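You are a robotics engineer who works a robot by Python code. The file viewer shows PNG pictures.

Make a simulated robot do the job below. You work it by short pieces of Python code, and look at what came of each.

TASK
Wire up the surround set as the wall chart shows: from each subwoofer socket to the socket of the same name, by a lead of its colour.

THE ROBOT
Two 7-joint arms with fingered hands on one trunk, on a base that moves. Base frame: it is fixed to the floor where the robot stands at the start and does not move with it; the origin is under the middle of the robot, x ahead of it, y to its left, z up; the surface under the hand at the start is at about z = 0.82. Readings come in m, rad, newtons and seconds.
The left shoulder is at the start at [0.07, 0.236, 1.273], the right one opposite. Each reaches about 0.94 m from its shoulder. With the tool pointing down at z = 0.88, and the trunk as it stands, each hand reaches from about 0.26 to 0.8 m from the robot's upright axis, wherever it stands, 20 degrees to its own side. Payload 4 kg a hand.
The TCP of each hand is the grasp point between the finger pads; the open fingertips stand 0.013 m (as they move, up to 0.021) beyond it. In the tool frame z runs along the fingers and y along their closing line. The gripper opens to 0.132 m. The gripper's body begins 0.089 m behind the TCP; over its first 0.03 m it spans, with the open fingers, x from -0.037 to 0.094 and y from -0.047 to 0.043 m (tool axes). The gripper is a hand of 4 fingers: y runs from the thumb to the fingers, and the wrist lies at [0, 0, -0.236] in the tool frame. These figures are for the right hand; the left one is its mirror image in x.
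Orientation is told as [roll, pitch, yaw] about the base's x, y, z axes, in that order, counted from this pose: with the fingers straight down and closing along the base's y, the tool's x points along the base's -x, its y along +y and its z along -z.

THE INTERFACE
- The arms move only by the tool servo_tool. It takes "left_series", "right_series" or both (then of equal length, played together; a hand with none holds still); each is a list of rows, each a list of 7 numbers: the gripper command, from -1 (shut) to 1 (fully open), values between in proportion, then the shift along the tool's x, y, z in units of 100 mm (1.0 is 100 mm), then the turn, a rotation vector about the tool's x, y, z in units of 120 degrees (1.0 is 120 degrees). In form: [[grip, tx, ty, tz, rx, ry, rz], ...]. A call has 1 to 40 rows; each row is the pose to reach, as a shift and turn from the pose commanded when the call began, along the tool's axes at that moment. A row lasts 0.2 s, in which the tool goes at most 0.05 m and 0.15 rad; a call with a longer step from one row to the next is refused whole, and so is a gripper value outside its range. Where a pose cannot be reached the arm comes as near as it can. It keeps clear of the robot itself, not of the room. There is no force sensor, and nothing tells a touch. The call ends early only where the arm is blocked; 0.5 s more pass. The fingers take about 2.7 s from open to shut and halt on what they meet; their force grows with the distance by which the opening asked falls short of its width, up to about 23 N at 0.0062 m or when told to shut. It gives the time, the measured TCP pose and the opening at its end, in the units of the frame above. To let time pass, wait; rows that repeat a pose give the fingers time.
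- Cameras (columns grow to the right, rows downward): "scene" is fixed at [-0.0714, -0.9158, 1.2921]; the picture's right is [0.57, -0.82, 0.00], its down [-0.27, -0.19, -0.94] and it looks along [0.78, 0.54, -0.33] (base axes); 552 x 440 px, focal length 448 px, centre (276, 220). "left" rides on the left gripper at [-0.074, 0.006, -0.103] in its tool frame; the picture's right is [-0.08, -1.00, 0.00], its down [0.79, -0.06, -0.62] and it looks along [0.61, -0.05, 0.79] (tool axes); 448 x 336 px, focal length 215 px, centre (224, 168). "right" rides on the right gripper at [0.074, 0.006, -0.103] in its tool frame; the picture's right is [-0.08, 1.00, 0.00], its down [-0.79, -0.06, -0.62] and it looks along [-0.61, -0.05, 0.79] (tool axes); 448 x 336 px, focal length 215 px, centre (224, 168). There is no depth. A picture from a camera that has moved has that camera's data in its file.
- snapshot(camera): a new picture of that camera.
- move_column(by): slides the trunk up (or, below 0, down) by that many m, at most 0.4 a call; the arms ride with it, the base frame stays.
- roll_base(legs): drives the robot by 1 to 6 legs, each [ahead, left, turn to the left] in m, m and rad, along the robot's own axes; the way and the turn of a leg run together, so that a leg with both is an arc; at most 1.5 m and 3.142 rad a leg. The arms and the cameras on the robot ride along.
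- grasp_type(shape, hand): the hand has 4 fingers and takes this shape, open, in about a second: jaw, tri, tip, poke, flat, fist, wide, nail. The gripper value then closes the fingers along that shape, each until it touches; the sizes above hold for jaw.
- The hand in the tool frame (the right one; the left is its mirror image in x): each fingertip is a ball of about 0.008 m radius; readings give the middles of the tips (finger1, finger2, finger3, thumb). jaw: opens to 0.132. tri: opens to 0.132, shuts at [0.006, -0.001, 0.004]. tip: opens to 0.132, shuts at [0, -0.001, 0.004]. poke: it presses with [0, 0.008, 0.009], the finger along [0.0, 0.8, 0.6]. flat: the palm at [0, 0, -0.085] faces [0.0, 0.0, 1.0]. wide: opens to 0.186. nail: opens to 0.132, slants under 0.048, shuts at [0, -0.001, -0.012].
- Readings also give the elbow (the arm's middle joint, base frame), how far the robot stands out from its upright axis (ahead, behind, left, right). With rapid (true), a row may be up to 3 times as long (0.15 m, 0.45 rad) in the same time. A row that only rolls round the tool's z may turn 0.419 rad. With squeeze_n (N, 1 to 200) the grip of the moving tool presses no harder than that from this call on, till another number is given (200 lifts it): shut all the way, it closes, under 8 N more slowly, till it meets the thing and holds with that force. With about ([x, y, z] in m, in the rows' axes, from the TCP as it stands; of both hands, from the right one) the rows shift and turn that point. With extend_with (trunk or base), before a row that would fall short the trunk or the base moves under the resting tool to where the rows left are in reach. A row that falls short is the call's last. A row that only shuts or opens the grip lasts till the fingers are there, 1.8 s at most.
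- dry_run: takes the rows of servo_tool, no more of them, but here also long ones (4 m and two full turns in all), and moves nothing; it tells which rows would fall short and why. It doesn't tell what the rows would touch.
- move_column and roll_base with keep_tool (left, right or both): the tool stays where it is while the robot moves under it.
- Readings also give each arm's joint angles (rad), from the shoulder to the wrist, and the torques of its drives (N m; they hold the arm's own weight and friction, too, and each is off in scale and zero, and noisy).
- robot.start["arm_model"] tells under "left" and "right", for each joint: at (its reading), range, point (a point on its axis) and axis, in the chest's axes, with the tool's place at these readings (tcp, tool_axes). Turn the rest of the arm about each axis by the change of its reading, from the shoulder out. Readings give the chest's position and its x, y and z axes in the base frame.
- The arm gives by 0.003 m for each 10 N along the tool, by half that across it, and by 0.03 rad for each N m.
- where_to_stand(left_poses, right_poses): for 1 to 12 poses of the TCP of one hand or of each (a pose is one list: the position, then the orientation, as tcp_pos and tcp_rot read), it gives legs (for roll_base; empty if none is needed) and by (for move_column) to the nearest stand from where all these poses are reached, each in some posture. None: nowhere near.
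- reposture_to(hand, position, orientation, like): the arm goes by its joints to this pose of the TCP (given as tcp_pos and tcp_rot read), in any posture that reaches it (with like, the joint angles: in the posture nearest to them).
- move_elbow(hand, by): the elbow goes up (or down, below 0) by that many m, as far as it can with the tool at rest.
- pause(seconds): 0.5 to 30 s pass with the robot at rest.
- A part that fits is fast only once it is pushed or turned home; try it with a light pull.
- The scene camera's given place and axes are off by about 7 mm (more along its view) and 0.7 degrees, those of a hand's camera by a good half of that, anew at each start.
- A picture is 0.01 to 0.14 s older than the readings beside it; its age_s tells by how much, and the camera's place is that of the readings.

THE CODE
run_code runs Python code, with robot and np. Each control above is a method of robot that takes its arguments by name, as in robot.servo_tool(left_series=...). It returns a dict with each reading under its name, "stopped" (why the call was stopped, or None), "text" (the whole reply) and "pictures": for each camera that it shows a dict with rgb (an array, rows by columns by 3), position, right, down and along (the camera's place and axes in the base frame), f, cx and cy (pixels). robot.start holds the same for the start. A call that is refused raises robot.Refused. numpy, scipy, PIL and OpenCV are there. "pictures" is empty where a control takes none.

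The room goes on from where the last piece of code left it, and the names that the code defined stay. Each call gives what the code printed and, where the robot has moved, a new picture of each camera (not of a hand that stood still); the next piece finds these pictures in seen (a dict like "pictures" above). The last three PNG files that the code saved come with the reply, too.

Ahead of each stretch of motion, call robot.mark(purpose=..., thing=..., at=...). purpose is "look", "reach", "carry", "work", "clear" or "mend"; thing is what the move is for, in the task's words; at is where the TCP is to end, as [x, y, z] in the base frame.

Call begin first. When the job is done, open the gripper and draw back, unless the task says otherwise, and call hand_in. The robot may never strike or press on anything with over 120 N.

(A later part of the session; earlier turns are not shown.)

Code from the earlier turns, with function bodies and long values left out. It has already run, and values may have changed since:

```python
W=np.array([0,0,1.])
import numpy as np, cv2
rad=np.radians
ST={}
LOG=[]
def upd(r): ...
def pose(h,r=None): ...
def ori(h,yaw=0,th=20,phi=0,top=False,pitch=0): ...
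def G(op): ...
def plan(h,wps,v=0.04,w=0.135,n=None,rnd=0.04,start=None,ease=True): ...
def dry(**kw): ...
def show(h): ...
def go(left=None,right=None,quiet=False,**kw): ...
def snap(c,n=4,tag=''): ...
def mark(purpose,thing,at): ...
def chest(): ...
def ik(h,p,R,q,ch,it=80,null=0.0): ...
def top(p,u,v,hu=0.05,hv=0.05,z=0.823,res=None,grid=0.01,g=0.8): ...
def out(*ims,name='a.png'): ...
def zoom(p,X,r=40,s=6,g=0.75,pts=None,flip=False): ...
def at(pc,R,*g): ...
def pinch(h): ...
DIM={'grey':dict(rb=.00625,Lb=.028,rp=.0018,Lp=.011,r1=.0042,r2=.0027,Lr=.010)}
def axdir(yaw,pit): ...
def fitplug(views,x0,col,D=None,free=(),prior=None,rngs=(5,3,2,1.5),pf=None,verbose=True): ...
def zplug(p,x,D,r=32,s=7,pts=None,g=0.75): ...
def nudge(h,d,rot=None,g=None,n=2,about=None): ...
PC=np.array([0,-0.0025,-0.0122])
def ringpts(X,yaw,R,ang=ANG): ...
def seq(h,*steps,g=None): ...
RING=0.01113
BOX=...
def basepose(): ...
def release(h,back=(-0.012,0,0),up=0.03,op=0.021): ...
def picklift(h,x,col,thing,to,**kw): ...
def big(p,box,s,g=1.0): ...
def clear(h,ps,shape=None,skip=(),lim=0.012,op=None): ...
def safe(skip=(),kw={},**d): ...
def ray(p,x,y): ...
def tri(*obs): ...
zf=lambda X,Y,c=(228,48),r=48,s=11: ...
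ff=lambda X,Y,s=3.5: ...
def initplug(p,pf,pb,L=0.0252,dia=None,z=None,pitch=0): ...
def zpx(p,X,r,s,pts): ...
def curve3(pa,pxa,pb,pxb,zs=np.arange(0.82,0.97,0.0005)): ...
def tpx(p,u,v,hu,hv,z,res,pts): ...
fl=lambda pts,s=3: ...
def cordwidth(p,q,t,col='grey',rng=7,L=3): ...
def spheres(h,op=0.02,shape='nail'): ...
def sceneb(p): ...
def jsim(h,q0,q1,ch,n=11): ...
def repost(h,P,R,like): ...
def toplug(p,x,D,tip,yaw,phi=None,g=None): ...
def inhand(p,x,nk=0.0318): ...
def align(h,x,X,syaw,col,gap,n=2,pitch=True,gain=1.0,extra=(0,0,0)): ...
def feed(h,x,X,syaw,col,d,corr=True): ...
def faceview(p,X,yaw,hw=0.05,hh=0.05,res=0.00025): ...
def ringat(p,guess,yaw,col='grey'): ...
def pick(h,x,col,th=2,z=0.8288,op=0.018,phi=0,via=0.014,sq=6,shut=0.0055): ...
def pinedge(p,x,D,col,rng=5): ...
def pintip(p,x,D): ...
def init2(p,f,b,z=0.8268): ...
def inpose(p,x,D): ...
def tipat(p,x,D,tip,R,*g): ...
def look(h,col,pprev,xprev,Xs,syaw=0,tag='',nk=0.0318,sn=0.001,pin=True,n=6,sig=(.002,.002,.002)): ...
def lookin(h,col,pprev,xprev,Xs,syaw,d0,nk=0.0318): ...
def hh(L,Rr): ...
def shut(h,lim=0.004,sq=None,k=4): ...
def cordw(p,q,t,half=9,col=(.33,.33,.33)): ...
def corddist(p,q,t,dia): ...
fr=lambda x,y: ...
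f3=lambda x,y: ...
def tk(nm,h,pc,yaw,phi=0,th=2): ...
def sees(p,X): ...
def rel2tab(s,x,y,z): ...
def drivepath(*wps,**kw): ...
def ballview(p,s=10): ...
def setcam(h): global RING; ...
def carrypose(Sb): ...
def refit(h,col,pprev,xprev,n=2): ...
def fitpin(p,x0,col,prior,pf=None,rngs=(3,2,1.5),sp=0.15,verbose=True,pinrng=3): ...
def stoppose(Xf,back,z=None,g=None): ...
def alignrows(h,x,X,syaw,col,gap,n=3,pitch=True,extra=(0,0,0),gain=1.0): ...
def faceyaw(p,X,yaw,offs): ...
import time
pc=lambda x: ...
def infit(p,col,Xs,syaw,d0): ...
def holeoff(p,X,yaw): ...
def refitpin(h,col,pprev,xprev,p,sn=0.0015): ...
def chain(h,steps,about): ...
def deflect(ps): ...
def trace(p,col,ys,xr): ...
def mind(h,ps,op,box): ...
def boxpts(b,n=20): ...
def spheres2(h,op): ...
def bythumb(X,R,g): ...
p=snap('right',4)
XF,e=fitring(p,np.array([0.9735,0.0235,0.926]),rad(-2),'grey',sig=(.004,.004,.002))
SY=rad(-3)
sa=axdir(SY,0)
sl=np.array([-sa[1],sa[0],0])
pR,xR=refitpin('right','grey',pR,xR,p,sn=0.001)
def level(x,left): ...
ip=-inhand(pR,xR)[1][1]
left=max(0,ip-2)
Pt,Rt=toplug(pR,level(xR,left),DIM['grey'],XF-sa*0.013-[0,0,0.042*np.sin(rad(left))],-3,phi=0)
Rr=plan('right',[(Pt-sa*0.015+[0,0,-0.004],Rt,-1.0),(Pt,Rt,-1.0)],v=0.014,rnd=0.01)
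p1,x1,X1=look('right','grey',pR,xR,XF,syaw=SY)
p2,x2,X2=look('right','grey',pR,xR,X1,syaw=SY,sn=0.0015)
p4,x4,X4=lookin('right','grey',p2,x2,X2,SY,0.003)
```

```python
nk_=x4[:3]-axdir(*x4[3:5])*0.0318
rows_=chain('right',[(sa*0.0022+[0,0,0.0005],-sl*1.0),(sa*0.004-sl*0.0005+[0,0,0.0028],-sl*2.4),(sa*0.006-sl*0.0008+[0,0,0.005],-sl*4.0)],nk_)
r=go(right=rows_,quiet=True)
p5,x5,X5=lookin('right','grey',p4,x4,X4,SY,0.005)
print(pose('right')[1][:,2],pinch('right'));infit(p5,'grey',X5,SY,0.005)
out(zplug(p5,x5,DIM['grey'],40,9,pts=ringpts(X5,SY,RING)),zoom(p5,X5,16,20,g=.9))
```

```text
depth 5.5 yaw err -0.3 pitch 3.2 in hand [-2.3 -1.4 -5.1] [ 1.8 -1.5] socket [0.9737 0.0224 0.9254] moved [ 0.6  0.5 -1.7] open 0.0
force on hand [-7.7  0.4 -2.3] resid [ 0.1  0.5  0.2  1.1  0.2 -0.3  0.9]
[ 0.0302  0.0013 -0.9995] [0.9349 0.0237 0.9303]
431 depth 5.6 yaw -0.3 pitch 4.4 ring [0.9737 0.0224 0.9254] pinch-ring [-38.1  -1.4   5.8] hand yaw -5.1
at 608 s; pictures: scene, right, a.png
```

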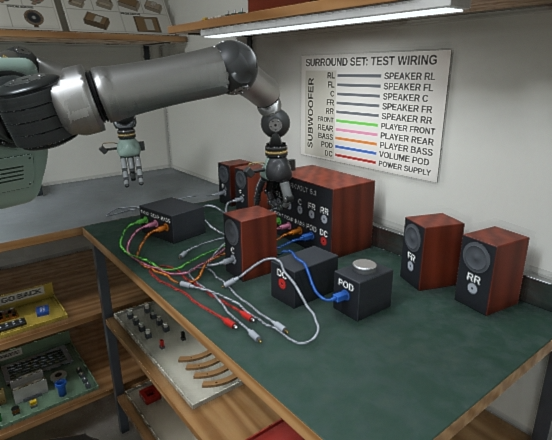

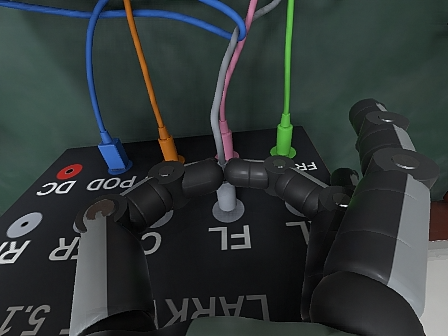

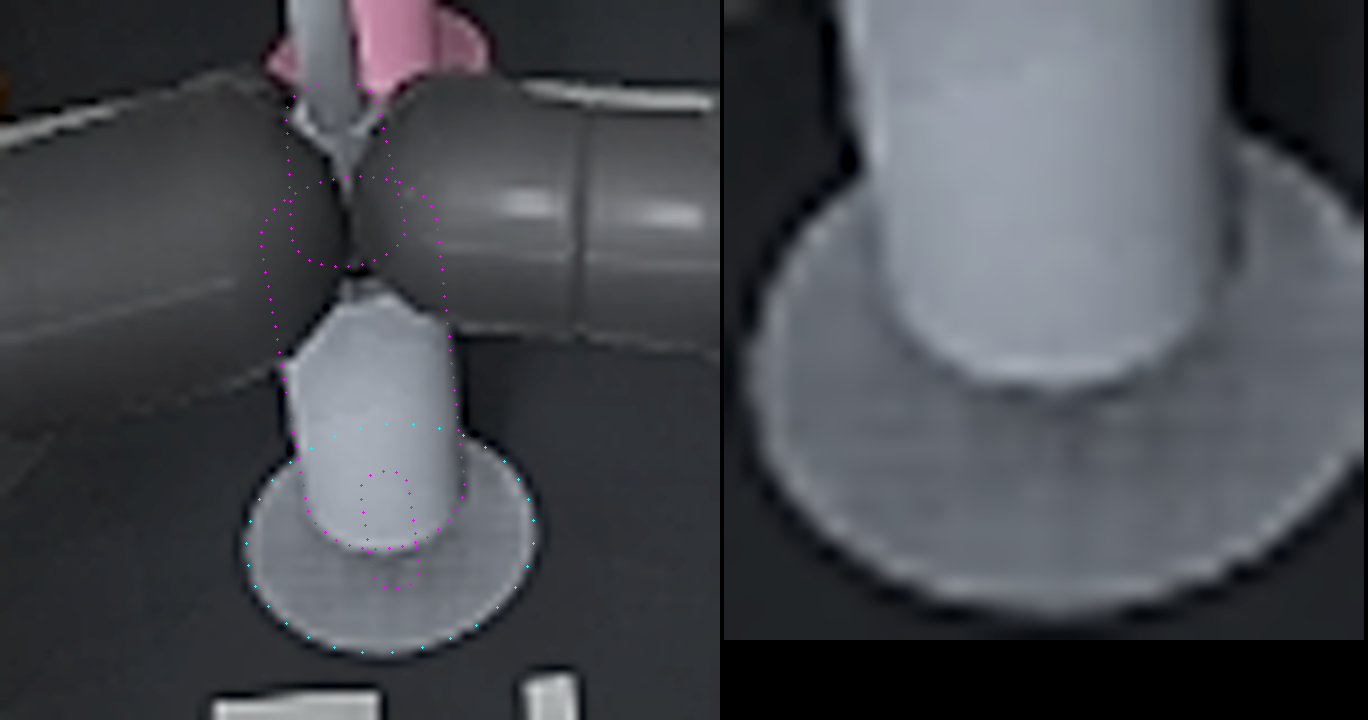

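```python
nk_=x5[:3]-axdir(*x5[3:5])*0.0318
rows_=chain('right',[(sa*0.004+[0,0,0.0003],-sl*1.5),(sa*0.008+[0,0,0.0003],-sl*2.5),(sa*0.0115+[0,0,0.0003],-sl*3.0)],nk_)
r=go(right=rows_,quiet=True)
p6,x6,X6=lookin('right','grey',p5,x5,X5,SY,0.009)
print(pose('right')[1][:,2],pinch('right'));infit(p6,'grey',X6,SY,0.009)
out(zplug(p6,x6,DIM['grey'],40,9,pts=ringpts(X6,SY,RING)),zoom(p6,X6,16,20,g=.9))
```

```text
depth 9.9 yaw err 0.2 pitch 5.3 in hand [-1.3  0.4 -3.4] [ 1.6 -1.3] socket [0.9733 0.0239 0.9254] moved [-0.4  1.4 -0. ] open 0.0
force on hand [-23.1   1.7  -1.9] resid [ 0.6 -0.6 -0.6  1.2  0.4 -0.2  2.3]
[ 0.0699 -0.0034 -0.9975] [0.9395 0.0225 0.931 ]
432 depth 9.5 yaw 0.1 pitch 1.6 ring [0.9733 0.0239 0.9254] pinch-ring [-33.4  -1.9   4.9] hand yaw -4.4
at 609 s; pictures: scene, right, a.png
```

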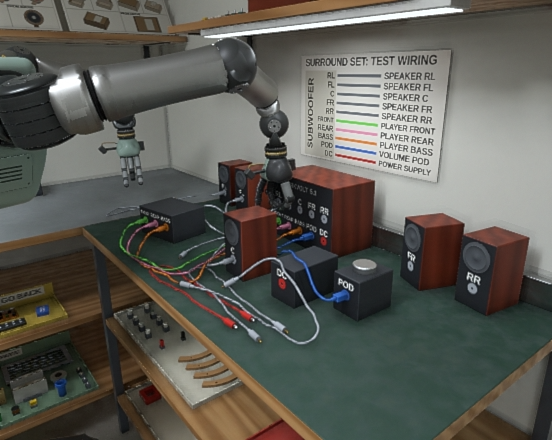

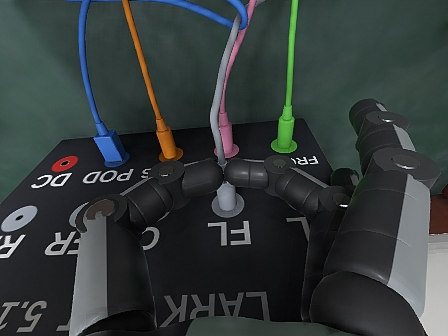

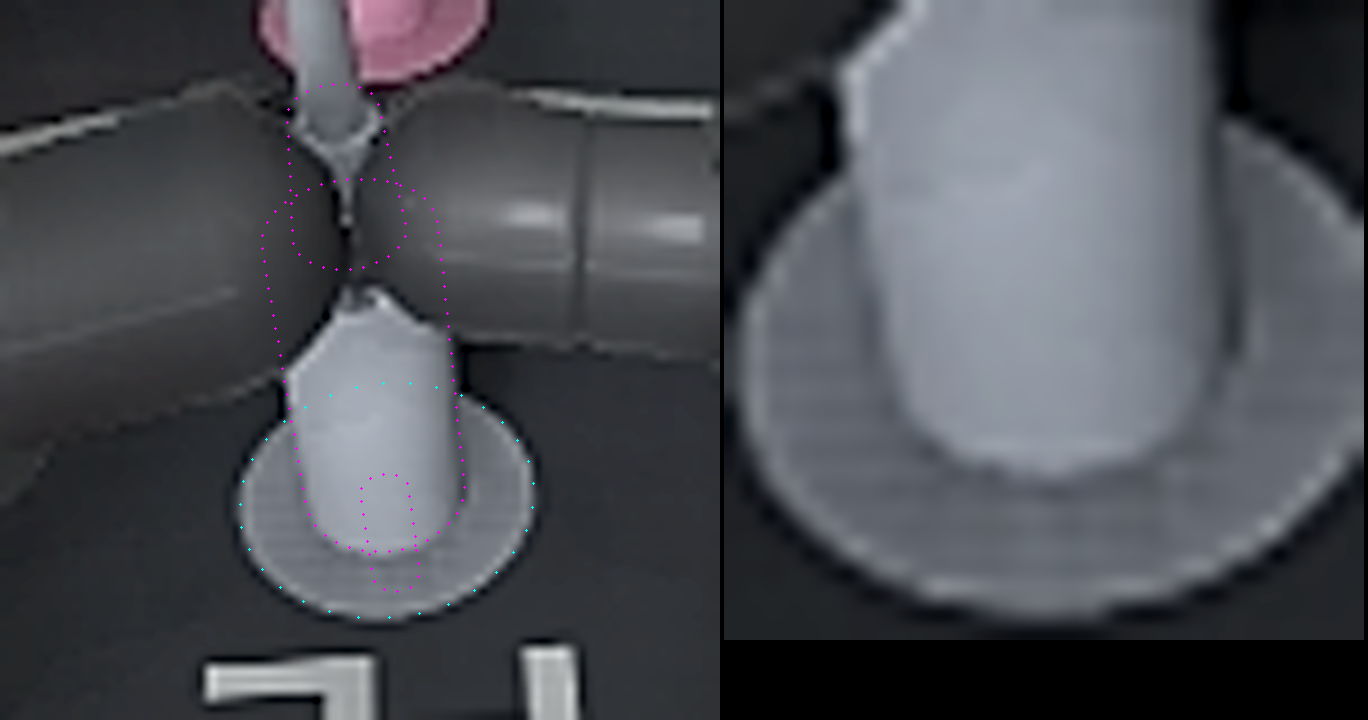

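```python
r=go(right=seq('right',-sa*0.005,-sa*0.009,-sa*0.0122),quiet=True)
p7,x7,X7=lookin('right','grey',p6,x6,X6,SY,0.0095);infit(p7,'grey',X7,SY,0.0095)
out(zoom(p7,X7,16,20,g=.9))
```

```text
depth 9.9 yaw err -0.8 pitch 6.0 in hand [-3.   0.3 -4.6] [ 0.9 -1.3] socket [0.9739 0.0229 0.9264] moved [ 0.6 -0.9  1. ] open 0.0
force on hand [ 2.3 -0.8 -2.5] resid [-0.   1.   0.5  1.6  0.7 -0.1  3.7]
433 depth 9.7 yaw -0.9 pitch 5.7 ring [0.9739 0.0229 0.9264] pinch-ring [-33.4  -1.4   4.8] hand yaw -4.7
at 610 s; pictures: scene, a.png
```

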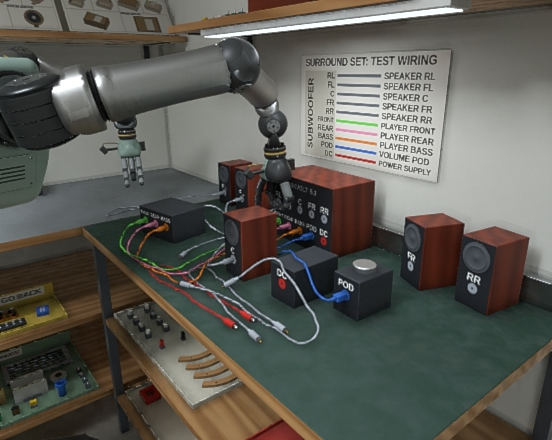

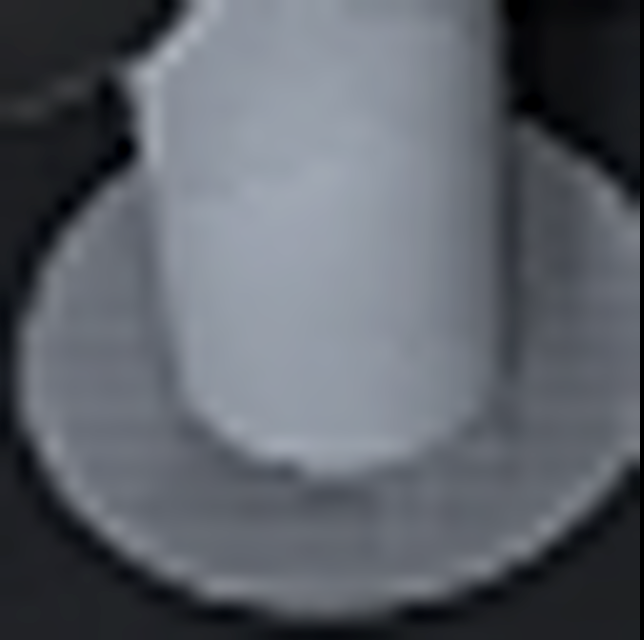

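```python
g=G(0.019);p0,R0=pose('right');print(ST["right joints allow a turn about the tool's z of"])
wp=[(p0-R0[:,2]*0.035-sa*0.015,R0),at((0.85,0.06,1.0),ori('right',25,2,0)),at((0.77,0.10,1.0),ori('right',110,2,0)),at((0.715,0.105,0.94),ori('right',205,2,0))]
Rr=[(p0,R0,G(0.021))]+[(a,b,g) for a,b,c in plan('right',wp,v=0.03,rnd=0.03)]
q=np.array(ST['right_joint angles'])
for p_,R_,_ in Rr: q,e,pts=ik('right',p_,R_,q,chest())
print(len(Rr),q.round(2),e);mark('reach','grey lead plug for C',[0.715,0.105,0.93])
r=safe(right=Rr);time.sleep(.3);pr_=snap('right',4);ps_=snap('scene',4)
out(big(pr_,(0,0,448,336),2,0.7),top(pr_,0.68,0.09,0.10,0.12,z=0.826,grid=0.02))
out(big(ps_,(60,120,420,400),3.5,0.8)[::-1,::-1].copy(),name='s.png')
```

```text
[2.094, -4.189]
31 [ 2.16  0.61 -2.3   2.09 -1.04  0.27 -1.9 ] 2.1663717496286965e-05
right 31 rows; near: sub-spare 4mm@0, sub-palm 6mm@0
t 617.4 rows 31 err mm [-2.4  3.8  0.7] deg [ 0.19 -0.28 -0.23]
right tcp [0.7133 0.1064 0.9285] z [-0.027 -0.011 -1.   ] y [ 0.419 -0.908 -0.001] open 0.0199 q [ 2.1   0.65 -2.19  2.1  -1.13  0.25 -1.9 ] elbow [ 0.67 -0.15  1.35]
at 617 s; pictures: scene, right, a.png, s.png
```

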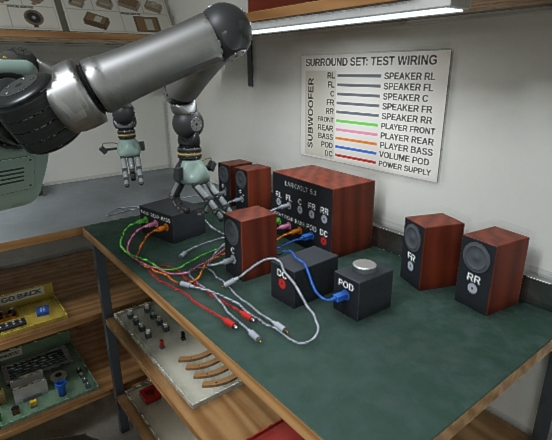

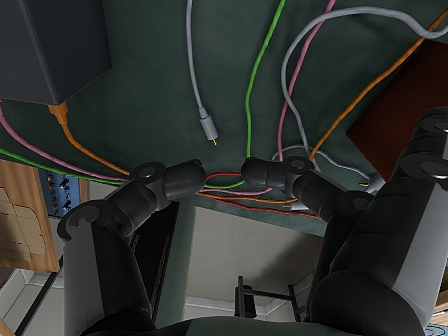

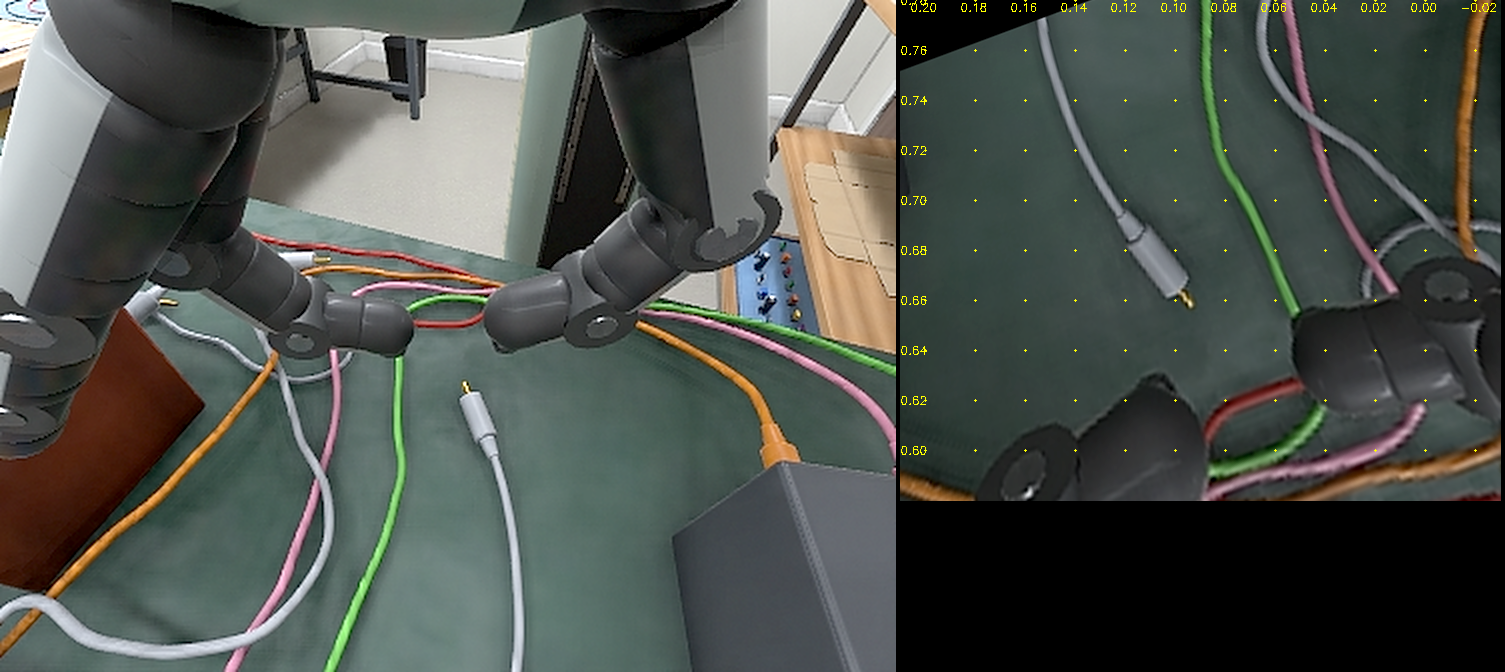

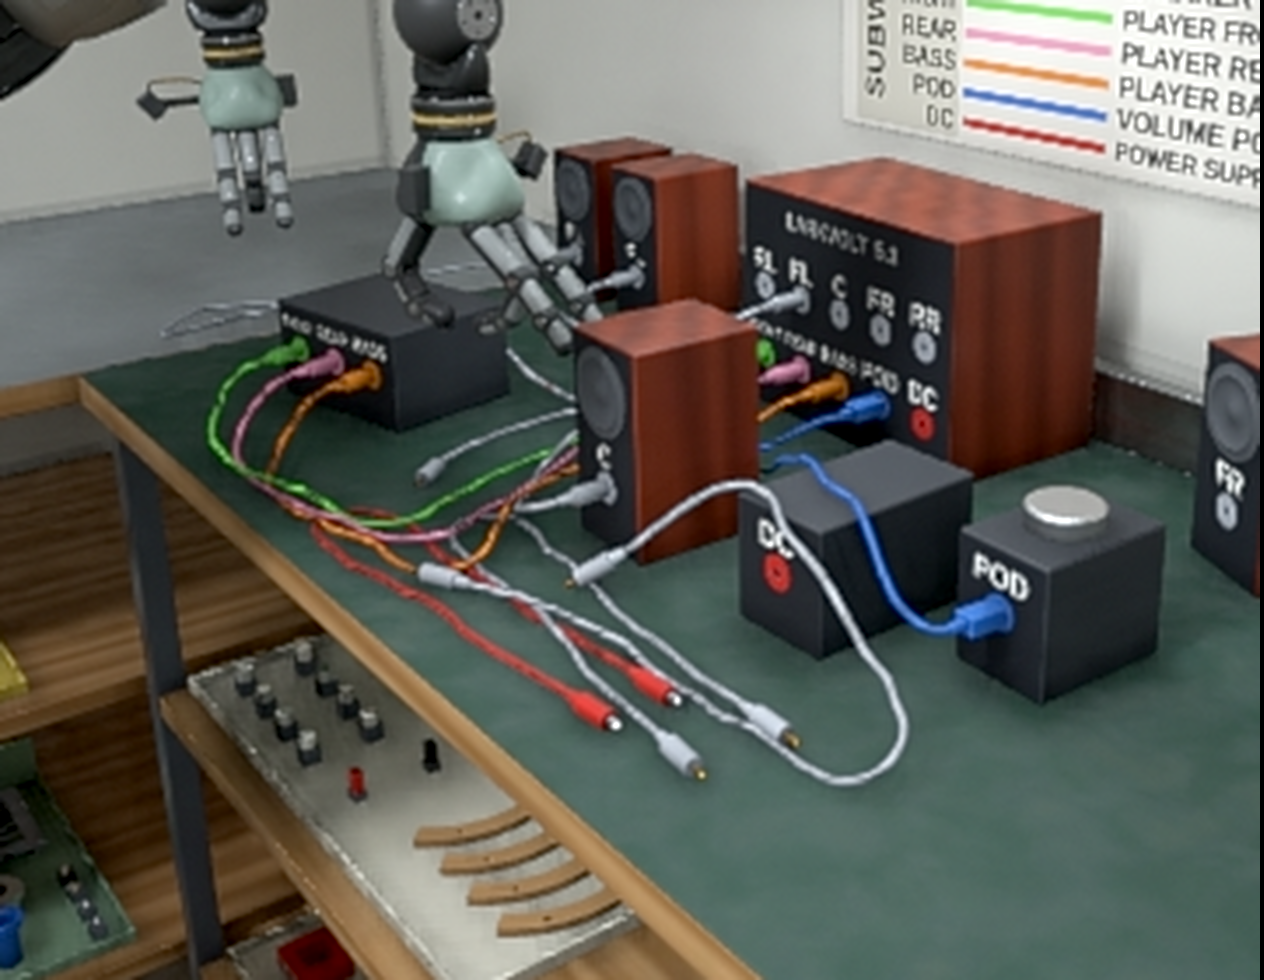

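```python
setcam('right');x0=init2(pr_,(213,139),(206,118),z=0.8268);xg,_=fitplug([pr_],x0,'grey',prior=[.01,.01,.0005,.3,.02],rngs=(5,3,2,1.5))
yw=np.degrees(xg[3])%360;nk_=xg[:3]-axdir(xg[3],0)*0.0318;g=G(0.018)
Rr=[(a,b,g) for a,b,_ in plan('right',[at(nk_+[0,0,0.036],ori('right',yw,5,-3))],v=0.025)]
r=safe(right=Rr);time.sleep(.3);p=snap('right',4)
xg,_=fitplug([p],xg,'grey',prior=[.005,.005,.0005,.15,.02],rngs=(6,4,2,1.5))
out(zplug(p,xg,DIM['grey'],36,7),big(p,(0,0,448,336),1.5,0.7))
```

```text
plug front [0.6668 0.1    0.8267] yaw,pitch [-142.2    0. ] sd mm [0.44 0.28 0.49] [0.6 1.1] n [64] mad [0.11] {}
right 5 rows; near: 
t 618.7 rows 5 err mm [ 0.9  0.3 -1.8] deg [-0.24  0.09 -0.24]
right tcp [0.6939 0.1167 0.8489] z [-0.039 -0.099 -0.994] y [ 0.609 -0.791  0.055] open 0.0199 q [ 1.93  0.5  -2.24  2.04 -1.08  0.13 -2.05] elbow [ 0.69 -0.1   1.31]
plug front [0.6672 0.0994 0.8268] yaw,pitch [-142.3    0. ] sd mm [0.44 0.32 0.45] [0.3 1.1] n [86] mad [0.15] {}
at 619 s; pictures: scene, right, a.png
```

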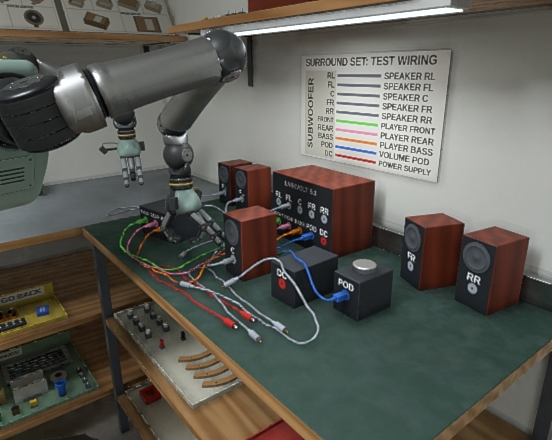

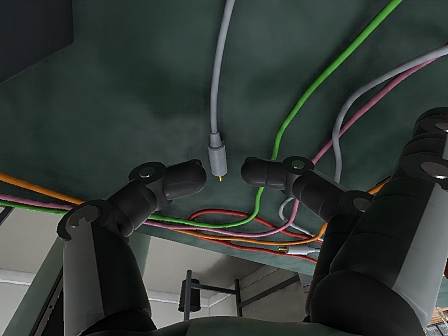

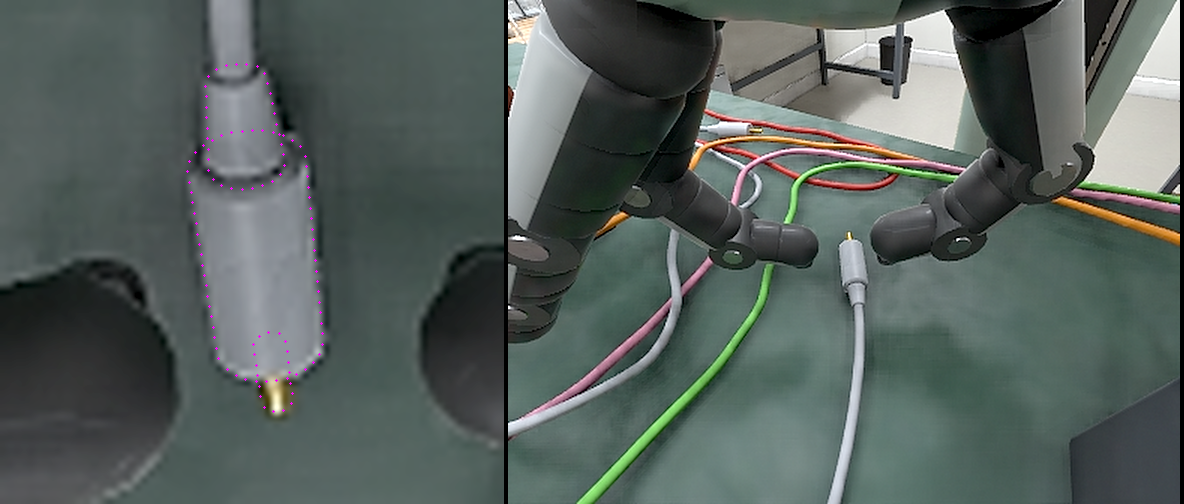

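```python
pR,xR=picklift('right',xg,'grey','grey lead for C',[0.692,0.119,0.853],th=5,phi=-3);print('in hand',*inhand(pR,xR))
```

```text
right 5 rows; near: bench-tip -1mm@4, bench-spare 3mm@4, bench-thumb 6mm@4
closed 0.0031 [[0.023, 0.0942, -0.006], [0.0003, 0.0065, -0.0107], [-0.0228, 0.0954, -0.0062], [-0.0006, -0.0131, -0.0123]] [0.6924 0.1187 0.8305]
plug front [0.6673 0.0962 0.827 ] yaw,pitch [-141.3    0. ] sd mm [0.57 0.43 0.45] [0.7 0.6] n [63] mad [0.18] {}
plug front [0.6671 0.0959 0.8521] yaw,pitch [-141.4   -0.6] sd mm [0.79 0.59 0.7 ] [0.7 2.6] n [57] mad [0.15] {}
open 0.0017 in-hand shift mm [0.  0.4 1.2]
in hand [-0.1 -0.7 -9.7] [1.  5.4]
at 623 s; pictures: scene, right, a.png
```

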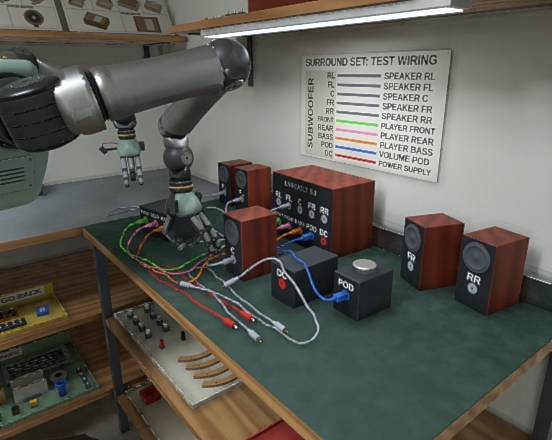

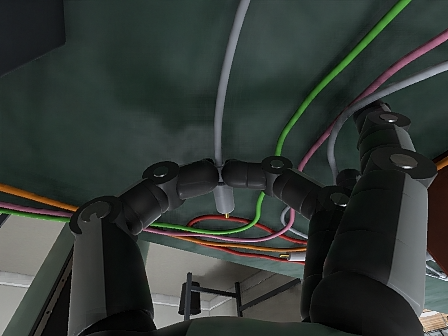

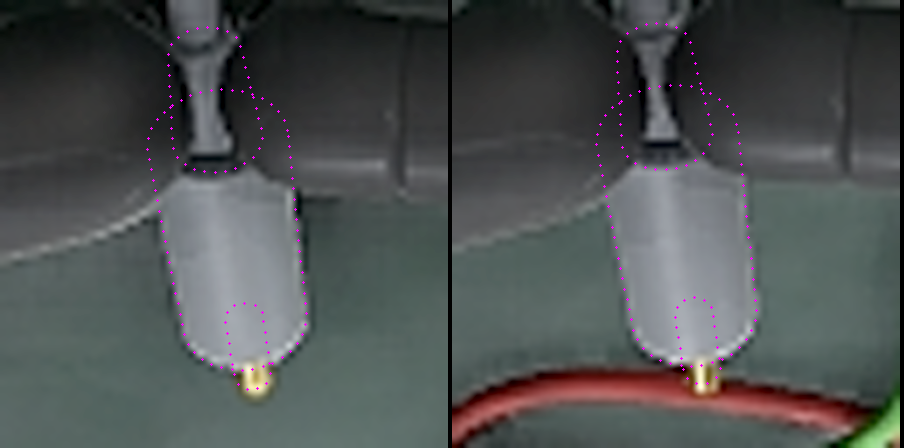

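```python
wp=[at((0.715,0.125,0.925),ori('right',195,4,-2),-1.0),at((0.785,0.125,0.975),ori('right',105,2,0),-1.0),at((0.85,0.05,0.975),ori('right',5,2,-6),-1.0)]
Rr=plan('right',wp,v=0.03,rnd=0.03);mark('carry','grey lead to subwoofer C',[0.85,0.05,0.963])
r=safe(right=Rr,kw=dict(squeeze_n=11));time.sleep(.3)
p=snap('right',4);ps_=snap('scene',2);pR,xR=refitpin('right','grey',pR,xR,p)
out(zplug(pR,xR,DIM['grey'],40,7),big(pR,(0,0,448,336),2,0.6))
out(big(ps_,(60,120,420,400),3.5,0.8)[::-1,::-1].copy(),name='s.png')
```

```text
right 29 rows; near: 
t 629.6 rows 29 err mm [ 2.   1.1 -0.7] deg [-0.44 -0.06  0.39]
right tcp [0.8521 0.0549 0.9624] z [ 0.026  0.1   -0.995] y [-0.094  0.991  0.097] open 0.0 q [ 2.    0.82 -2.04  1.68 -1.28  0.28  1.07] elbow [ 0.66 -0.2   1.32]
plug front [0.8847 0.0544 0.9752] yaw,pitch [3.9 8. ] sd mm [0.98 0.14 0.69] [0.8 1. ] n [63] mad [0.17] {}
  body only: pitch 2.4 z 0.9740; pin edge strength 35
in hand [-1.2 -1.9 -8.5] [-0.7 -6.1]
at 630 s; pictures: scene, right, a.png, s.png
```

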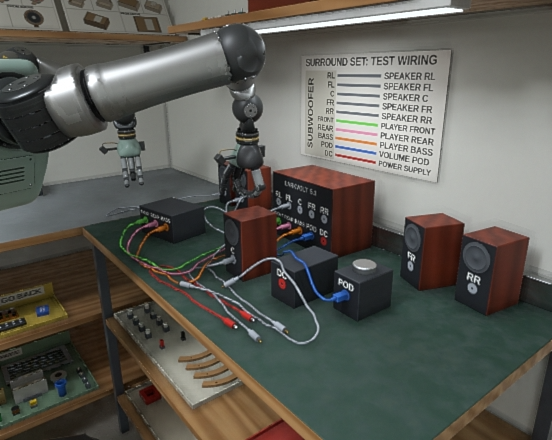

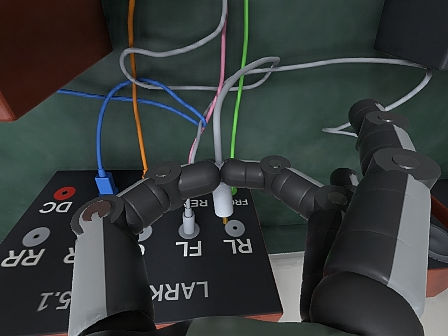

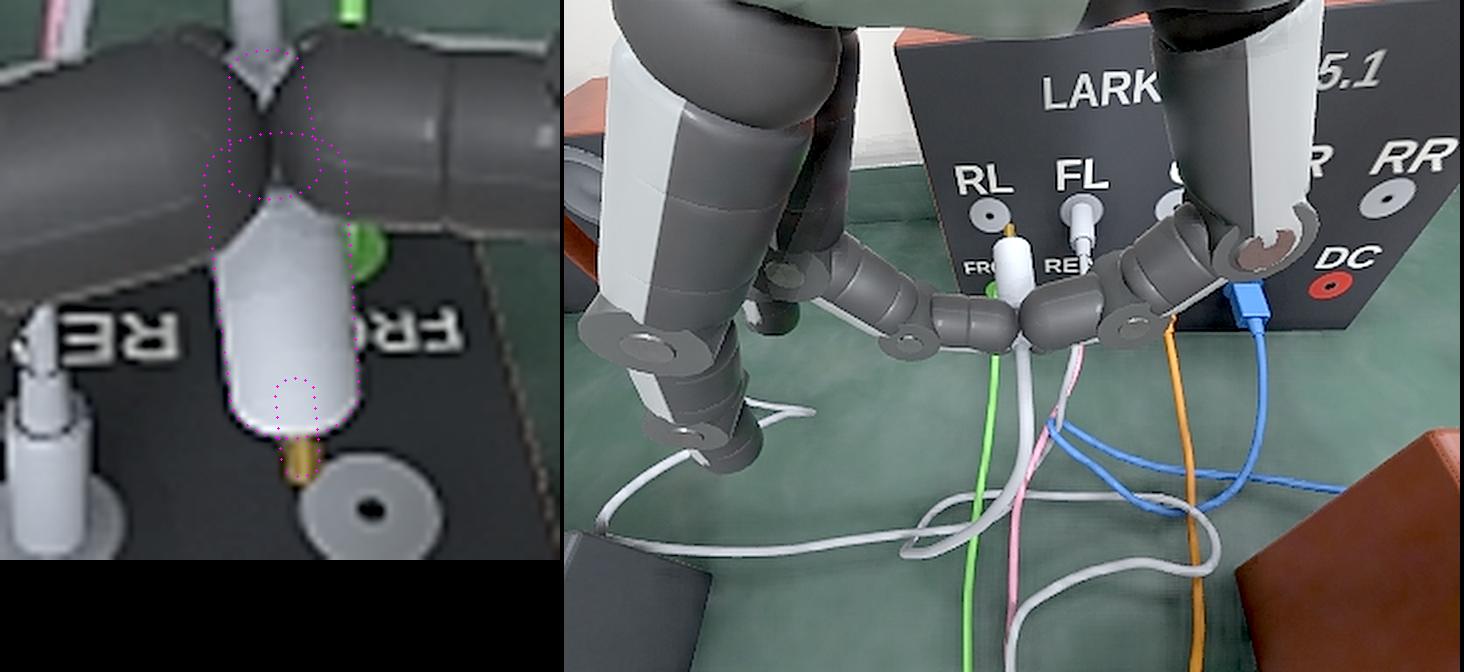

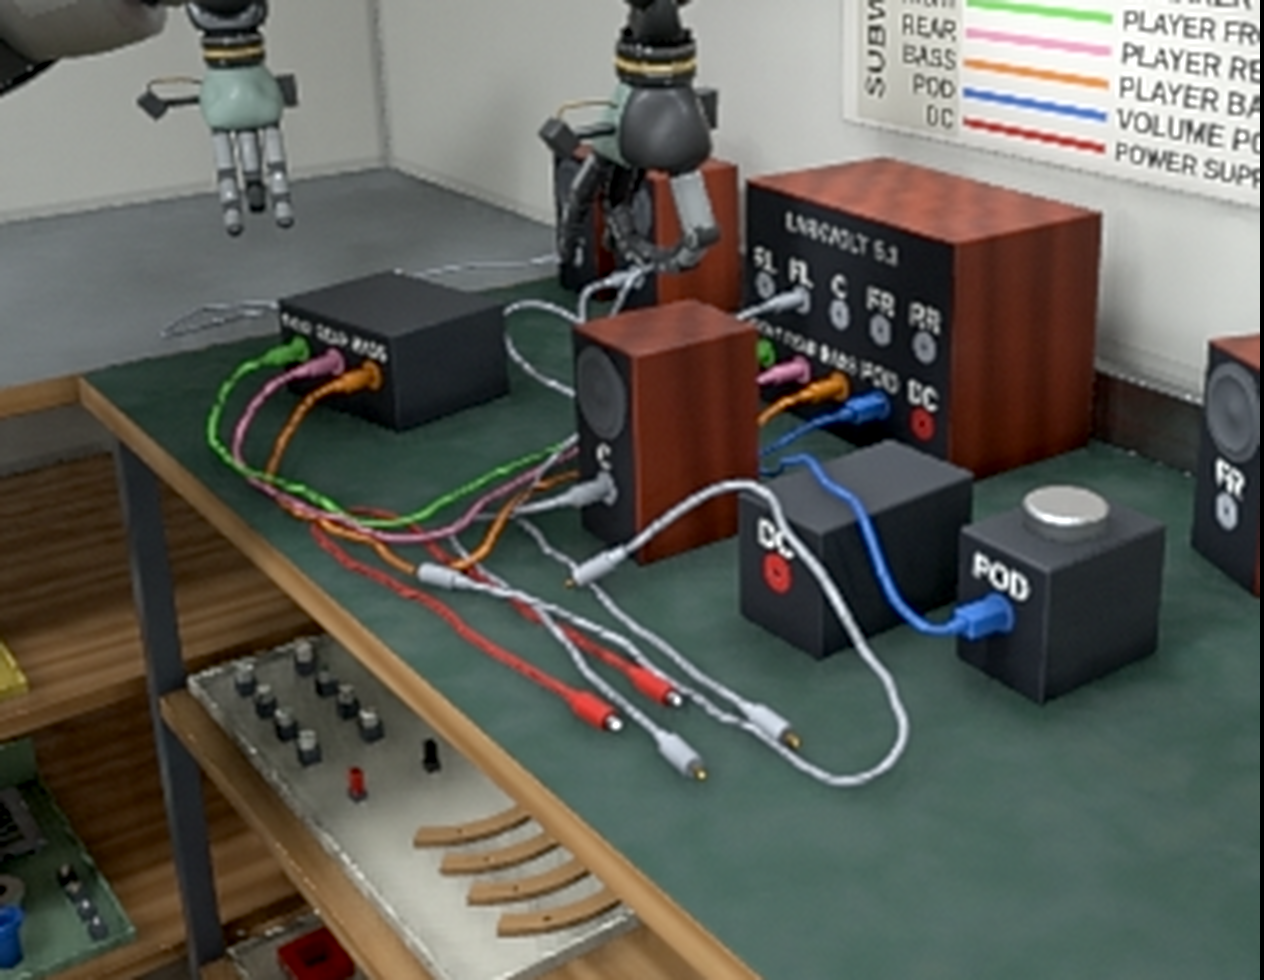

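```python
import inspect, time
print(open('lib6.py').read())
ps_=snap('scene',3);pr_=snap('right',3);pl_=snap('left',3)
out(big(ps_,(0,0,552,440),2),name='s.png');out(big(pr_,(0,0,448,336),2),name='r.png');out(big(pl_,(0,0,448,336),2),name='l.png')
show('left');show('right');print(basepose())
```

```text
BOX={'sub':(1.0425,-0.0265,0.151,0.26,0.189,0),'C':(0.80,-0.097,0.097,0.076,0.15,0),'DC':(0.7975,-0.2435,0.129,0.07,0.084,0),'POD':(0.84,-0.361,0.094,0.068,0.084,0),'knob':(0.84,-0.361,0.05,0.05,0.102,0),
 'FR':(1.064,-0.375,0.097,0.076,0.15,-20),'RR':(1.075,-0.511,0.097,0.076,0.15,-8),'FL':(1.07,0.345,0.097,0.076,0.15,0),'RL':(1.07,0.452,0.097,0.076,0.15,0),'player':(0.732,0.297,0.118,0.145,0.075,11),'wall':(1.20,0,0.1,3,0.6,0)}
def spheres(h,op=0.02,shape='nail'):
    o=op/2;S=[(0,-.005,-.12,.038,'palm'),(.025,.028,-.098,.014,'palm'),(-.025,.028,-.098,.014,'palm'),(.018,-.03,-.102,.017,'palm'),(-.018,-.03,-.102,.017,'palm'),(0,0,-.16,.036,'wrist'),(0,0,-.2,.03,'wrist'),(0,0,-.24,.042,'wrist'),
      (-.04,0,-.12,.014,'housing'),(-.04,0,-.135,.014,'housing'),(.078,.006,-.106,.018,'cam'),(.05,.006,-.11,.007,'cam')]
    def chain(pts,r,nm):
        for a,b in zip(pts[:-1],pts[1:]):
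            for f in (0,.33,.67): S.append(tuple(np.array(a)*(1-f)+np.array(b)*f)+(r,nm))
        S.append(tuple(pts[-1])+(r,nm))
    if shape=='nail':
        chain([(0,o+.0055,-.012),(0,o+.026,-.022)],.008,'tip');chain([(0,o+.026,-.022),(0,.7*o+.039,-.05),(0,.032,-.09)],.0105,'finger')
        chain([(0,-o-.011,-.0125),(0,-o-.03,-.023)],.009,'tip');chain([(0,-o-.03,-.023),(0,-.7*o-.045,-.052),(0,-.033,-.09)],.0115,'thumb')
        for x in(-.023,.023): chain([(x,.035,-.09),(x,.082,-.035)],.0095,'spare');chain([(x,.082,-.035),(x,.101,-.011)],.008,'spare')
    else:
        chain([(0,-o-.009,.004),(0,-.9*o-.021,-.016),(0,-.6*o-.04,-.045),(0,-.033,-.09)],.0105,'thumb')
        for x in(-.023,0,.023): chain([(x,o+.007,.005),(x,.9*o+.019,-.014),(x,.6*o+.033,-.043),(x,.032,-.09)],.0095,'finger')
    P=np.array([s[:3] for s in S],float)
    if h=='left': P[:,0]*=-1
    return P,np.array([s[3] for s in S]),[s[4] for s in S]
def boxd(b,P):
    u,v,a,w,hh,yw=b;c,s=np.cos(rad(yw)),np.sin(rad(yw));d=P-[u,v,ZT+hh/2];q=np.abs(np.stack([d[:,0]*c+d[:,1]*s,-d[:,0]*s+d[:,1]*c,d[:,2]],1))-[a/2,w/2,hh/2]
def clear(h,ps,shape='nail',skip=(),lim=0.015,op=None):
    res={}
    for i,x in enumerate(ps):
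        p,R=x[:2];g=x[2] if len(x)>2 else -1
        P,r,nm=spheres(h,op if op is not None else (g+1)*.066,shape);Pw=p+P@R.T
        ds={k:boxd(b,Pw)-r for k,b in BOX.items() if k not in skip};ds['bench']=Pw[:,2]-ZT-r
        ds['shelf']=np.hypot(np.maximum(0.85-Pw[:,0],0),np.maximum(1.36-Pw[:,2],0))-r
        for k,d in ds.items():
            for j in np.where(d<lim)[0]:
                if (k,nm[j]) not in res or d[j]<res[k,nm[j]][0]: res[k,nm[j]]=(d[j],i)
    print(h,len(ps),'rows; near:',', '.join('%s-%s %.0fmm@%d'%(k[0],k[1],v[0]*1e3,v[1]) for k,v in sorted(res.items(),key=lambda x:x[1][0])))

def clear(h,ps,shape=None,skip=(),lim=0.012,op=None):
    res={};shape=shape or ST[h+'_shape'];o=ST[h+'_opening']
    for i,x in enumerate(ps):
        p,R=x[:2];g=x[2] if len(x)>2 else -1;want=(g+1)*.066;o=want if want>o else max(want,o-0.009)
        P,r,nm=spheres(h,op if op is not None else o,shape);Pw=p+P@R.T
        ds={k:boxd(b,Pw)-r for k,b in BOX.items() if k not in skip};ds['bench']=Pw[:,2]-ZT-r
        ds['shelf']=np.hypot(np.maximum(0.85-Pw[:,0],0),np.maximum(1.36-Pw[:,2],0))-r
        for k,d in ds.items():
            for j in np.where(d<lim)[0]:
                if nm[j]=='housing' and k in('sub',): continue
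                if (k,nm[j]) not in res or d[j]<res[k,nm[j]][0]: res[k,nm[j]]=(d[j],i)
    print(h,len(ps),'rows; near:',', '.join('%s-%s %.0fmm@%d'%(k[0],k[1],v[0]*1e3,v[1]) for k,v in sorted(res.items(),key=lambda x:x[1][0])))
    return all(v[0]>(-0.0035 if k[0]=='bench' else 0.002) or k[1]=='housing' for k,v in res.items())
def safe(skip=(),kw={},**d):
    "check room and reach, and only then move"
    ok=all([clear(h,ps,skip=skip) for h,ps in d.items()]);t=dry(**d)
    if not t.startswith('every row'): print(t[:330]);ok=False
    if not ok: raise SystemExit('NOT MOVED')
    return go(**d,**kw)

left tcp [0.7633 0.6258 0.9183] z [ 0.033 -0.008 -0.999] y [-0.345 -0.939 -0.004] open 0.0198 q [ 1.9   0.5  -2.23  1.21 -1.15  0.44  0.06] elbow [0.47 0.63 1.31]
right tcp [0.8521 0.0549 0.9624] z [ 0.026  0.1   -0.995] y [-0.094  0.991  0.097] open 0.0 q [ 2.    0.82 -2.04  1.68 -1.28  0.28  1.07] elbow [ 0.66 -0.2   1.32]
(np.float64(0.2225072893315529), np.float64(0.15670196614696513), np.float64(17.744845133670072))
at 630 s; pictures: s.png, r.png, l.png
```

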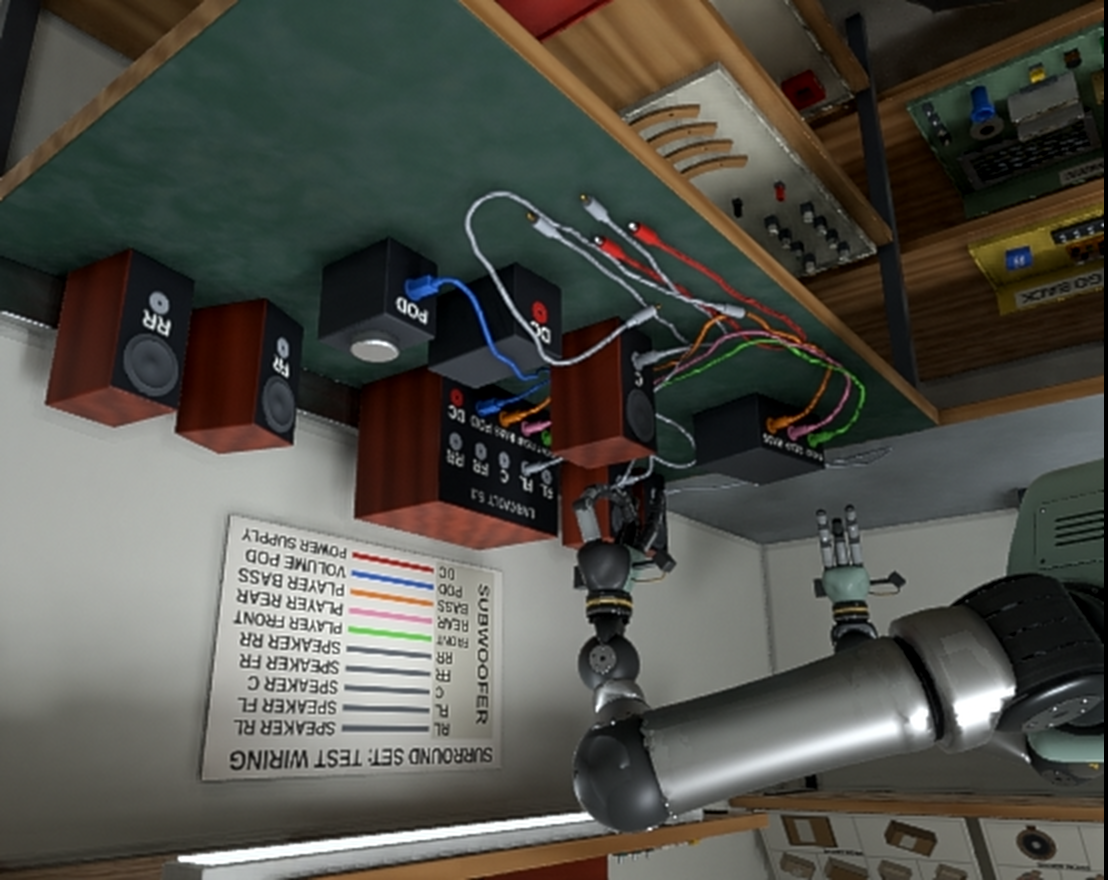

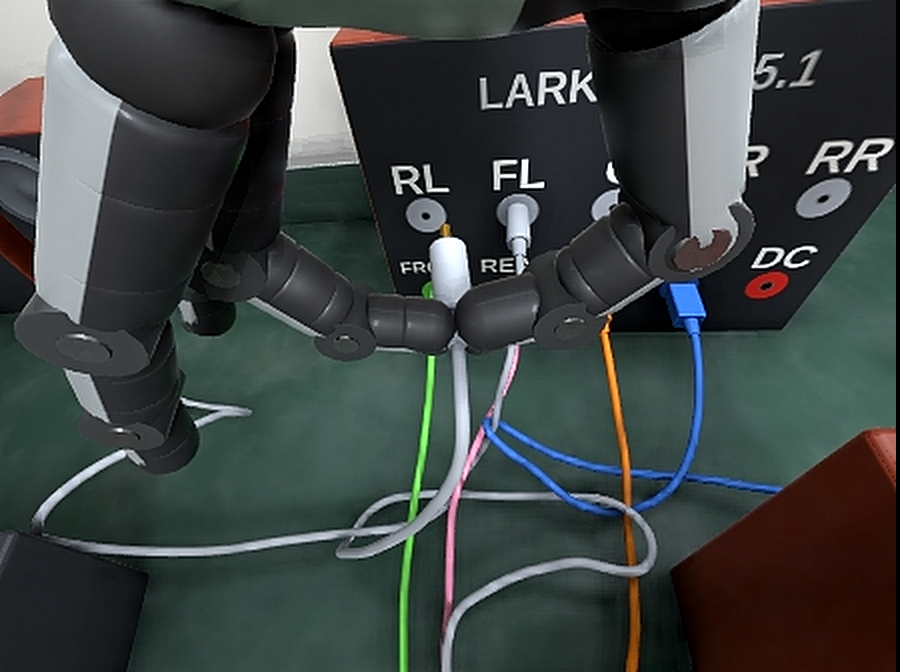

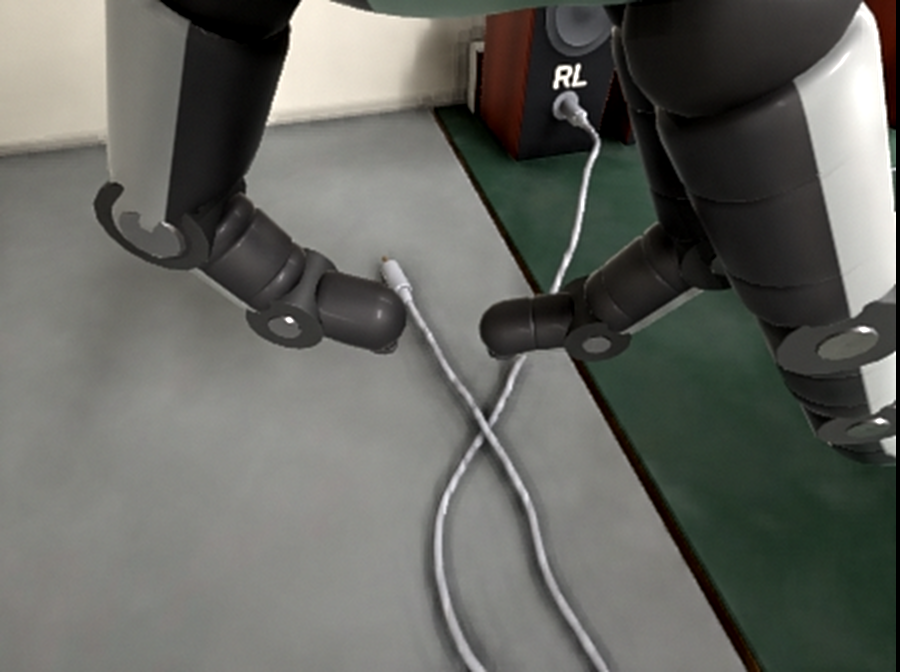

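```python
setcam('right')
print(np.degrees(SY),sa,sl,XF,PC,np.degrees(xR[3:]),xR[:3])
pR,xR=refitpin('right','grey',pR,xR,snap('right',6))
XC=XF-sl*0.05
XRL0=XF+sl*0.05
Xr=ringat(pR,XRL0,SY);print('RL ring',Xr,XRL0)
Xr=ringat(pR,XF-sl*0.15,SY);print('RR ring',Xr,XF-sl*0.15)
tg=toplug(pR,level(xR,6),DIM['grey'],XC-sa*0.014-W*0.003,np.degrees(SY),phi=-11)
print(tg[0],tg[1][:,2],np.degrees(np.arcsin(tg[1][:,2]@sa)))
p0,R0=pose('right')
mid=(tg[0]+np.array([-0.02,0.008,0.022]),tg[1])
Rr=plan('right',[mid,tg],v=0.025,rnd=0.03)
print(clear('right',Rr),dry(right=Rr)[:200])
out(zplug(pR,xR,DIM['grey'],32,7))
```

```text
-3.0000000000000004 [ 0.9986 -0.0523  0.    ] [0.0523 0.9986 0.    ] [0.9734 0.0232 0.9253] [ 0.     -0.0025 -0.0122] [3.9299 8.0317] [0.8847 0.0544 0.9752]
plug front [0.8849 0.0544 0.975 ] yaw,pitch [4.  8.5] sd mm [0.97 0.14 0.69] [0.8 1. ] n [63] mad [0.14] {}
  body only: pitch 7.5 z 0.9747; pin edge strength 35
in hand [-1.5 -2.1 -8. ] [-0.5 -6.6]
RL ring [0.9764 0.0728 0.9256] [0.976  0.0731 0.9253]
RR ring [ 0.9639 -0.1238  0.9262] [ 0.9655 -0.1266  0.9253]
[ 0.9136 -0.0202  0.9148] [-0.001   0.1911 -0.9816] -0.6296769504765806
right 7 rows; near: 
True every row is in reach
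right fingertips at the last pose, as now bent (base frame): [[0.871, -0.206, 0.927], [0.869, -0.282, 0.927], [0.914, -0.221, 0.926], [0.863, -0.298, 0.926]]
at 630 s; pictures: scene, a.png
```

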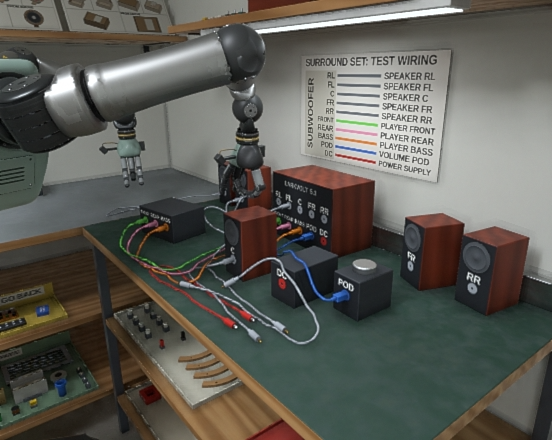

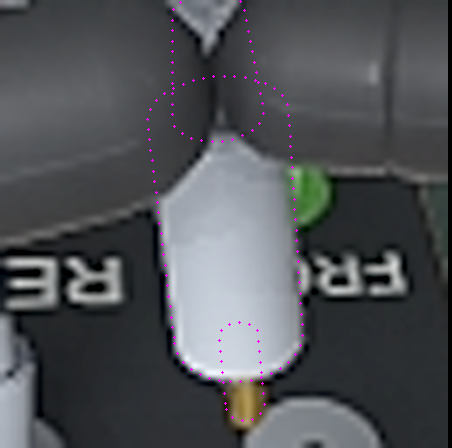

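```python
tg=toplug(pR,level(xR,5.5),DIM['grey'],XC-sa*0.014-W*0.004,np.degrees(SY),phi=-11)
mid=(tg[0]+np.array([-0.02,0.008,0.024]),tg[1])
Rr=plan('right',[mid,tg],v=0.025,rnd=0.03)
mark('carry','grey lead of speaker C, to subwoofer socket C',tg[0])
r=safe(right=Rr)
pR,xR,XC1=look('right','grey',pR,xR,XC,syaw=SY)
out(zplug(pR,xR,DIM['grey'],40,7,pts=ringpts(XC1,SY,RING))[::-1,::-1].copy());out(big(pR,(0,0,448,336),2),name='r.png')
```

```text
right 7 rows; near: 
t 631.6 rows 7 err mm [ 0.4  0.2 -0.4] deg [ 0.15 -0.22 -0.15]
right tcp [ 0.9139 -0.02    0.9134] z [-0.005  0.194 -0.981] y [0.035 0.98  0.194] open 0.0 q [ 1.88  0.88 -2.1   1.37 -1.18  0.39  0.85] elbow [ 0.66 -0.22  1.28]
plug front [ 0.9483 -0.0258  0.9236] yaw,pitch [-3.   4.5] sd mm [0.72 0.11 0.55] [0.6 0.9] n [61] mad [0.11] {}
  body only: pitch 5.3 z 0.9238; pin edge strength 17
ring [ 0.9717 -0.0274  0.9253] yaw -3.0 sd mm [0.46 0.05 0.32] n 66 mad 0.06
tip-socket mm (along,left,up) [-13.5   0.3  -0.9] yaw err -0.0 in hand [-2.8 -2.5 -8.4] [-0.1 -5.3]
at 632 s; pictures: scene, right, a.png, r.png
```

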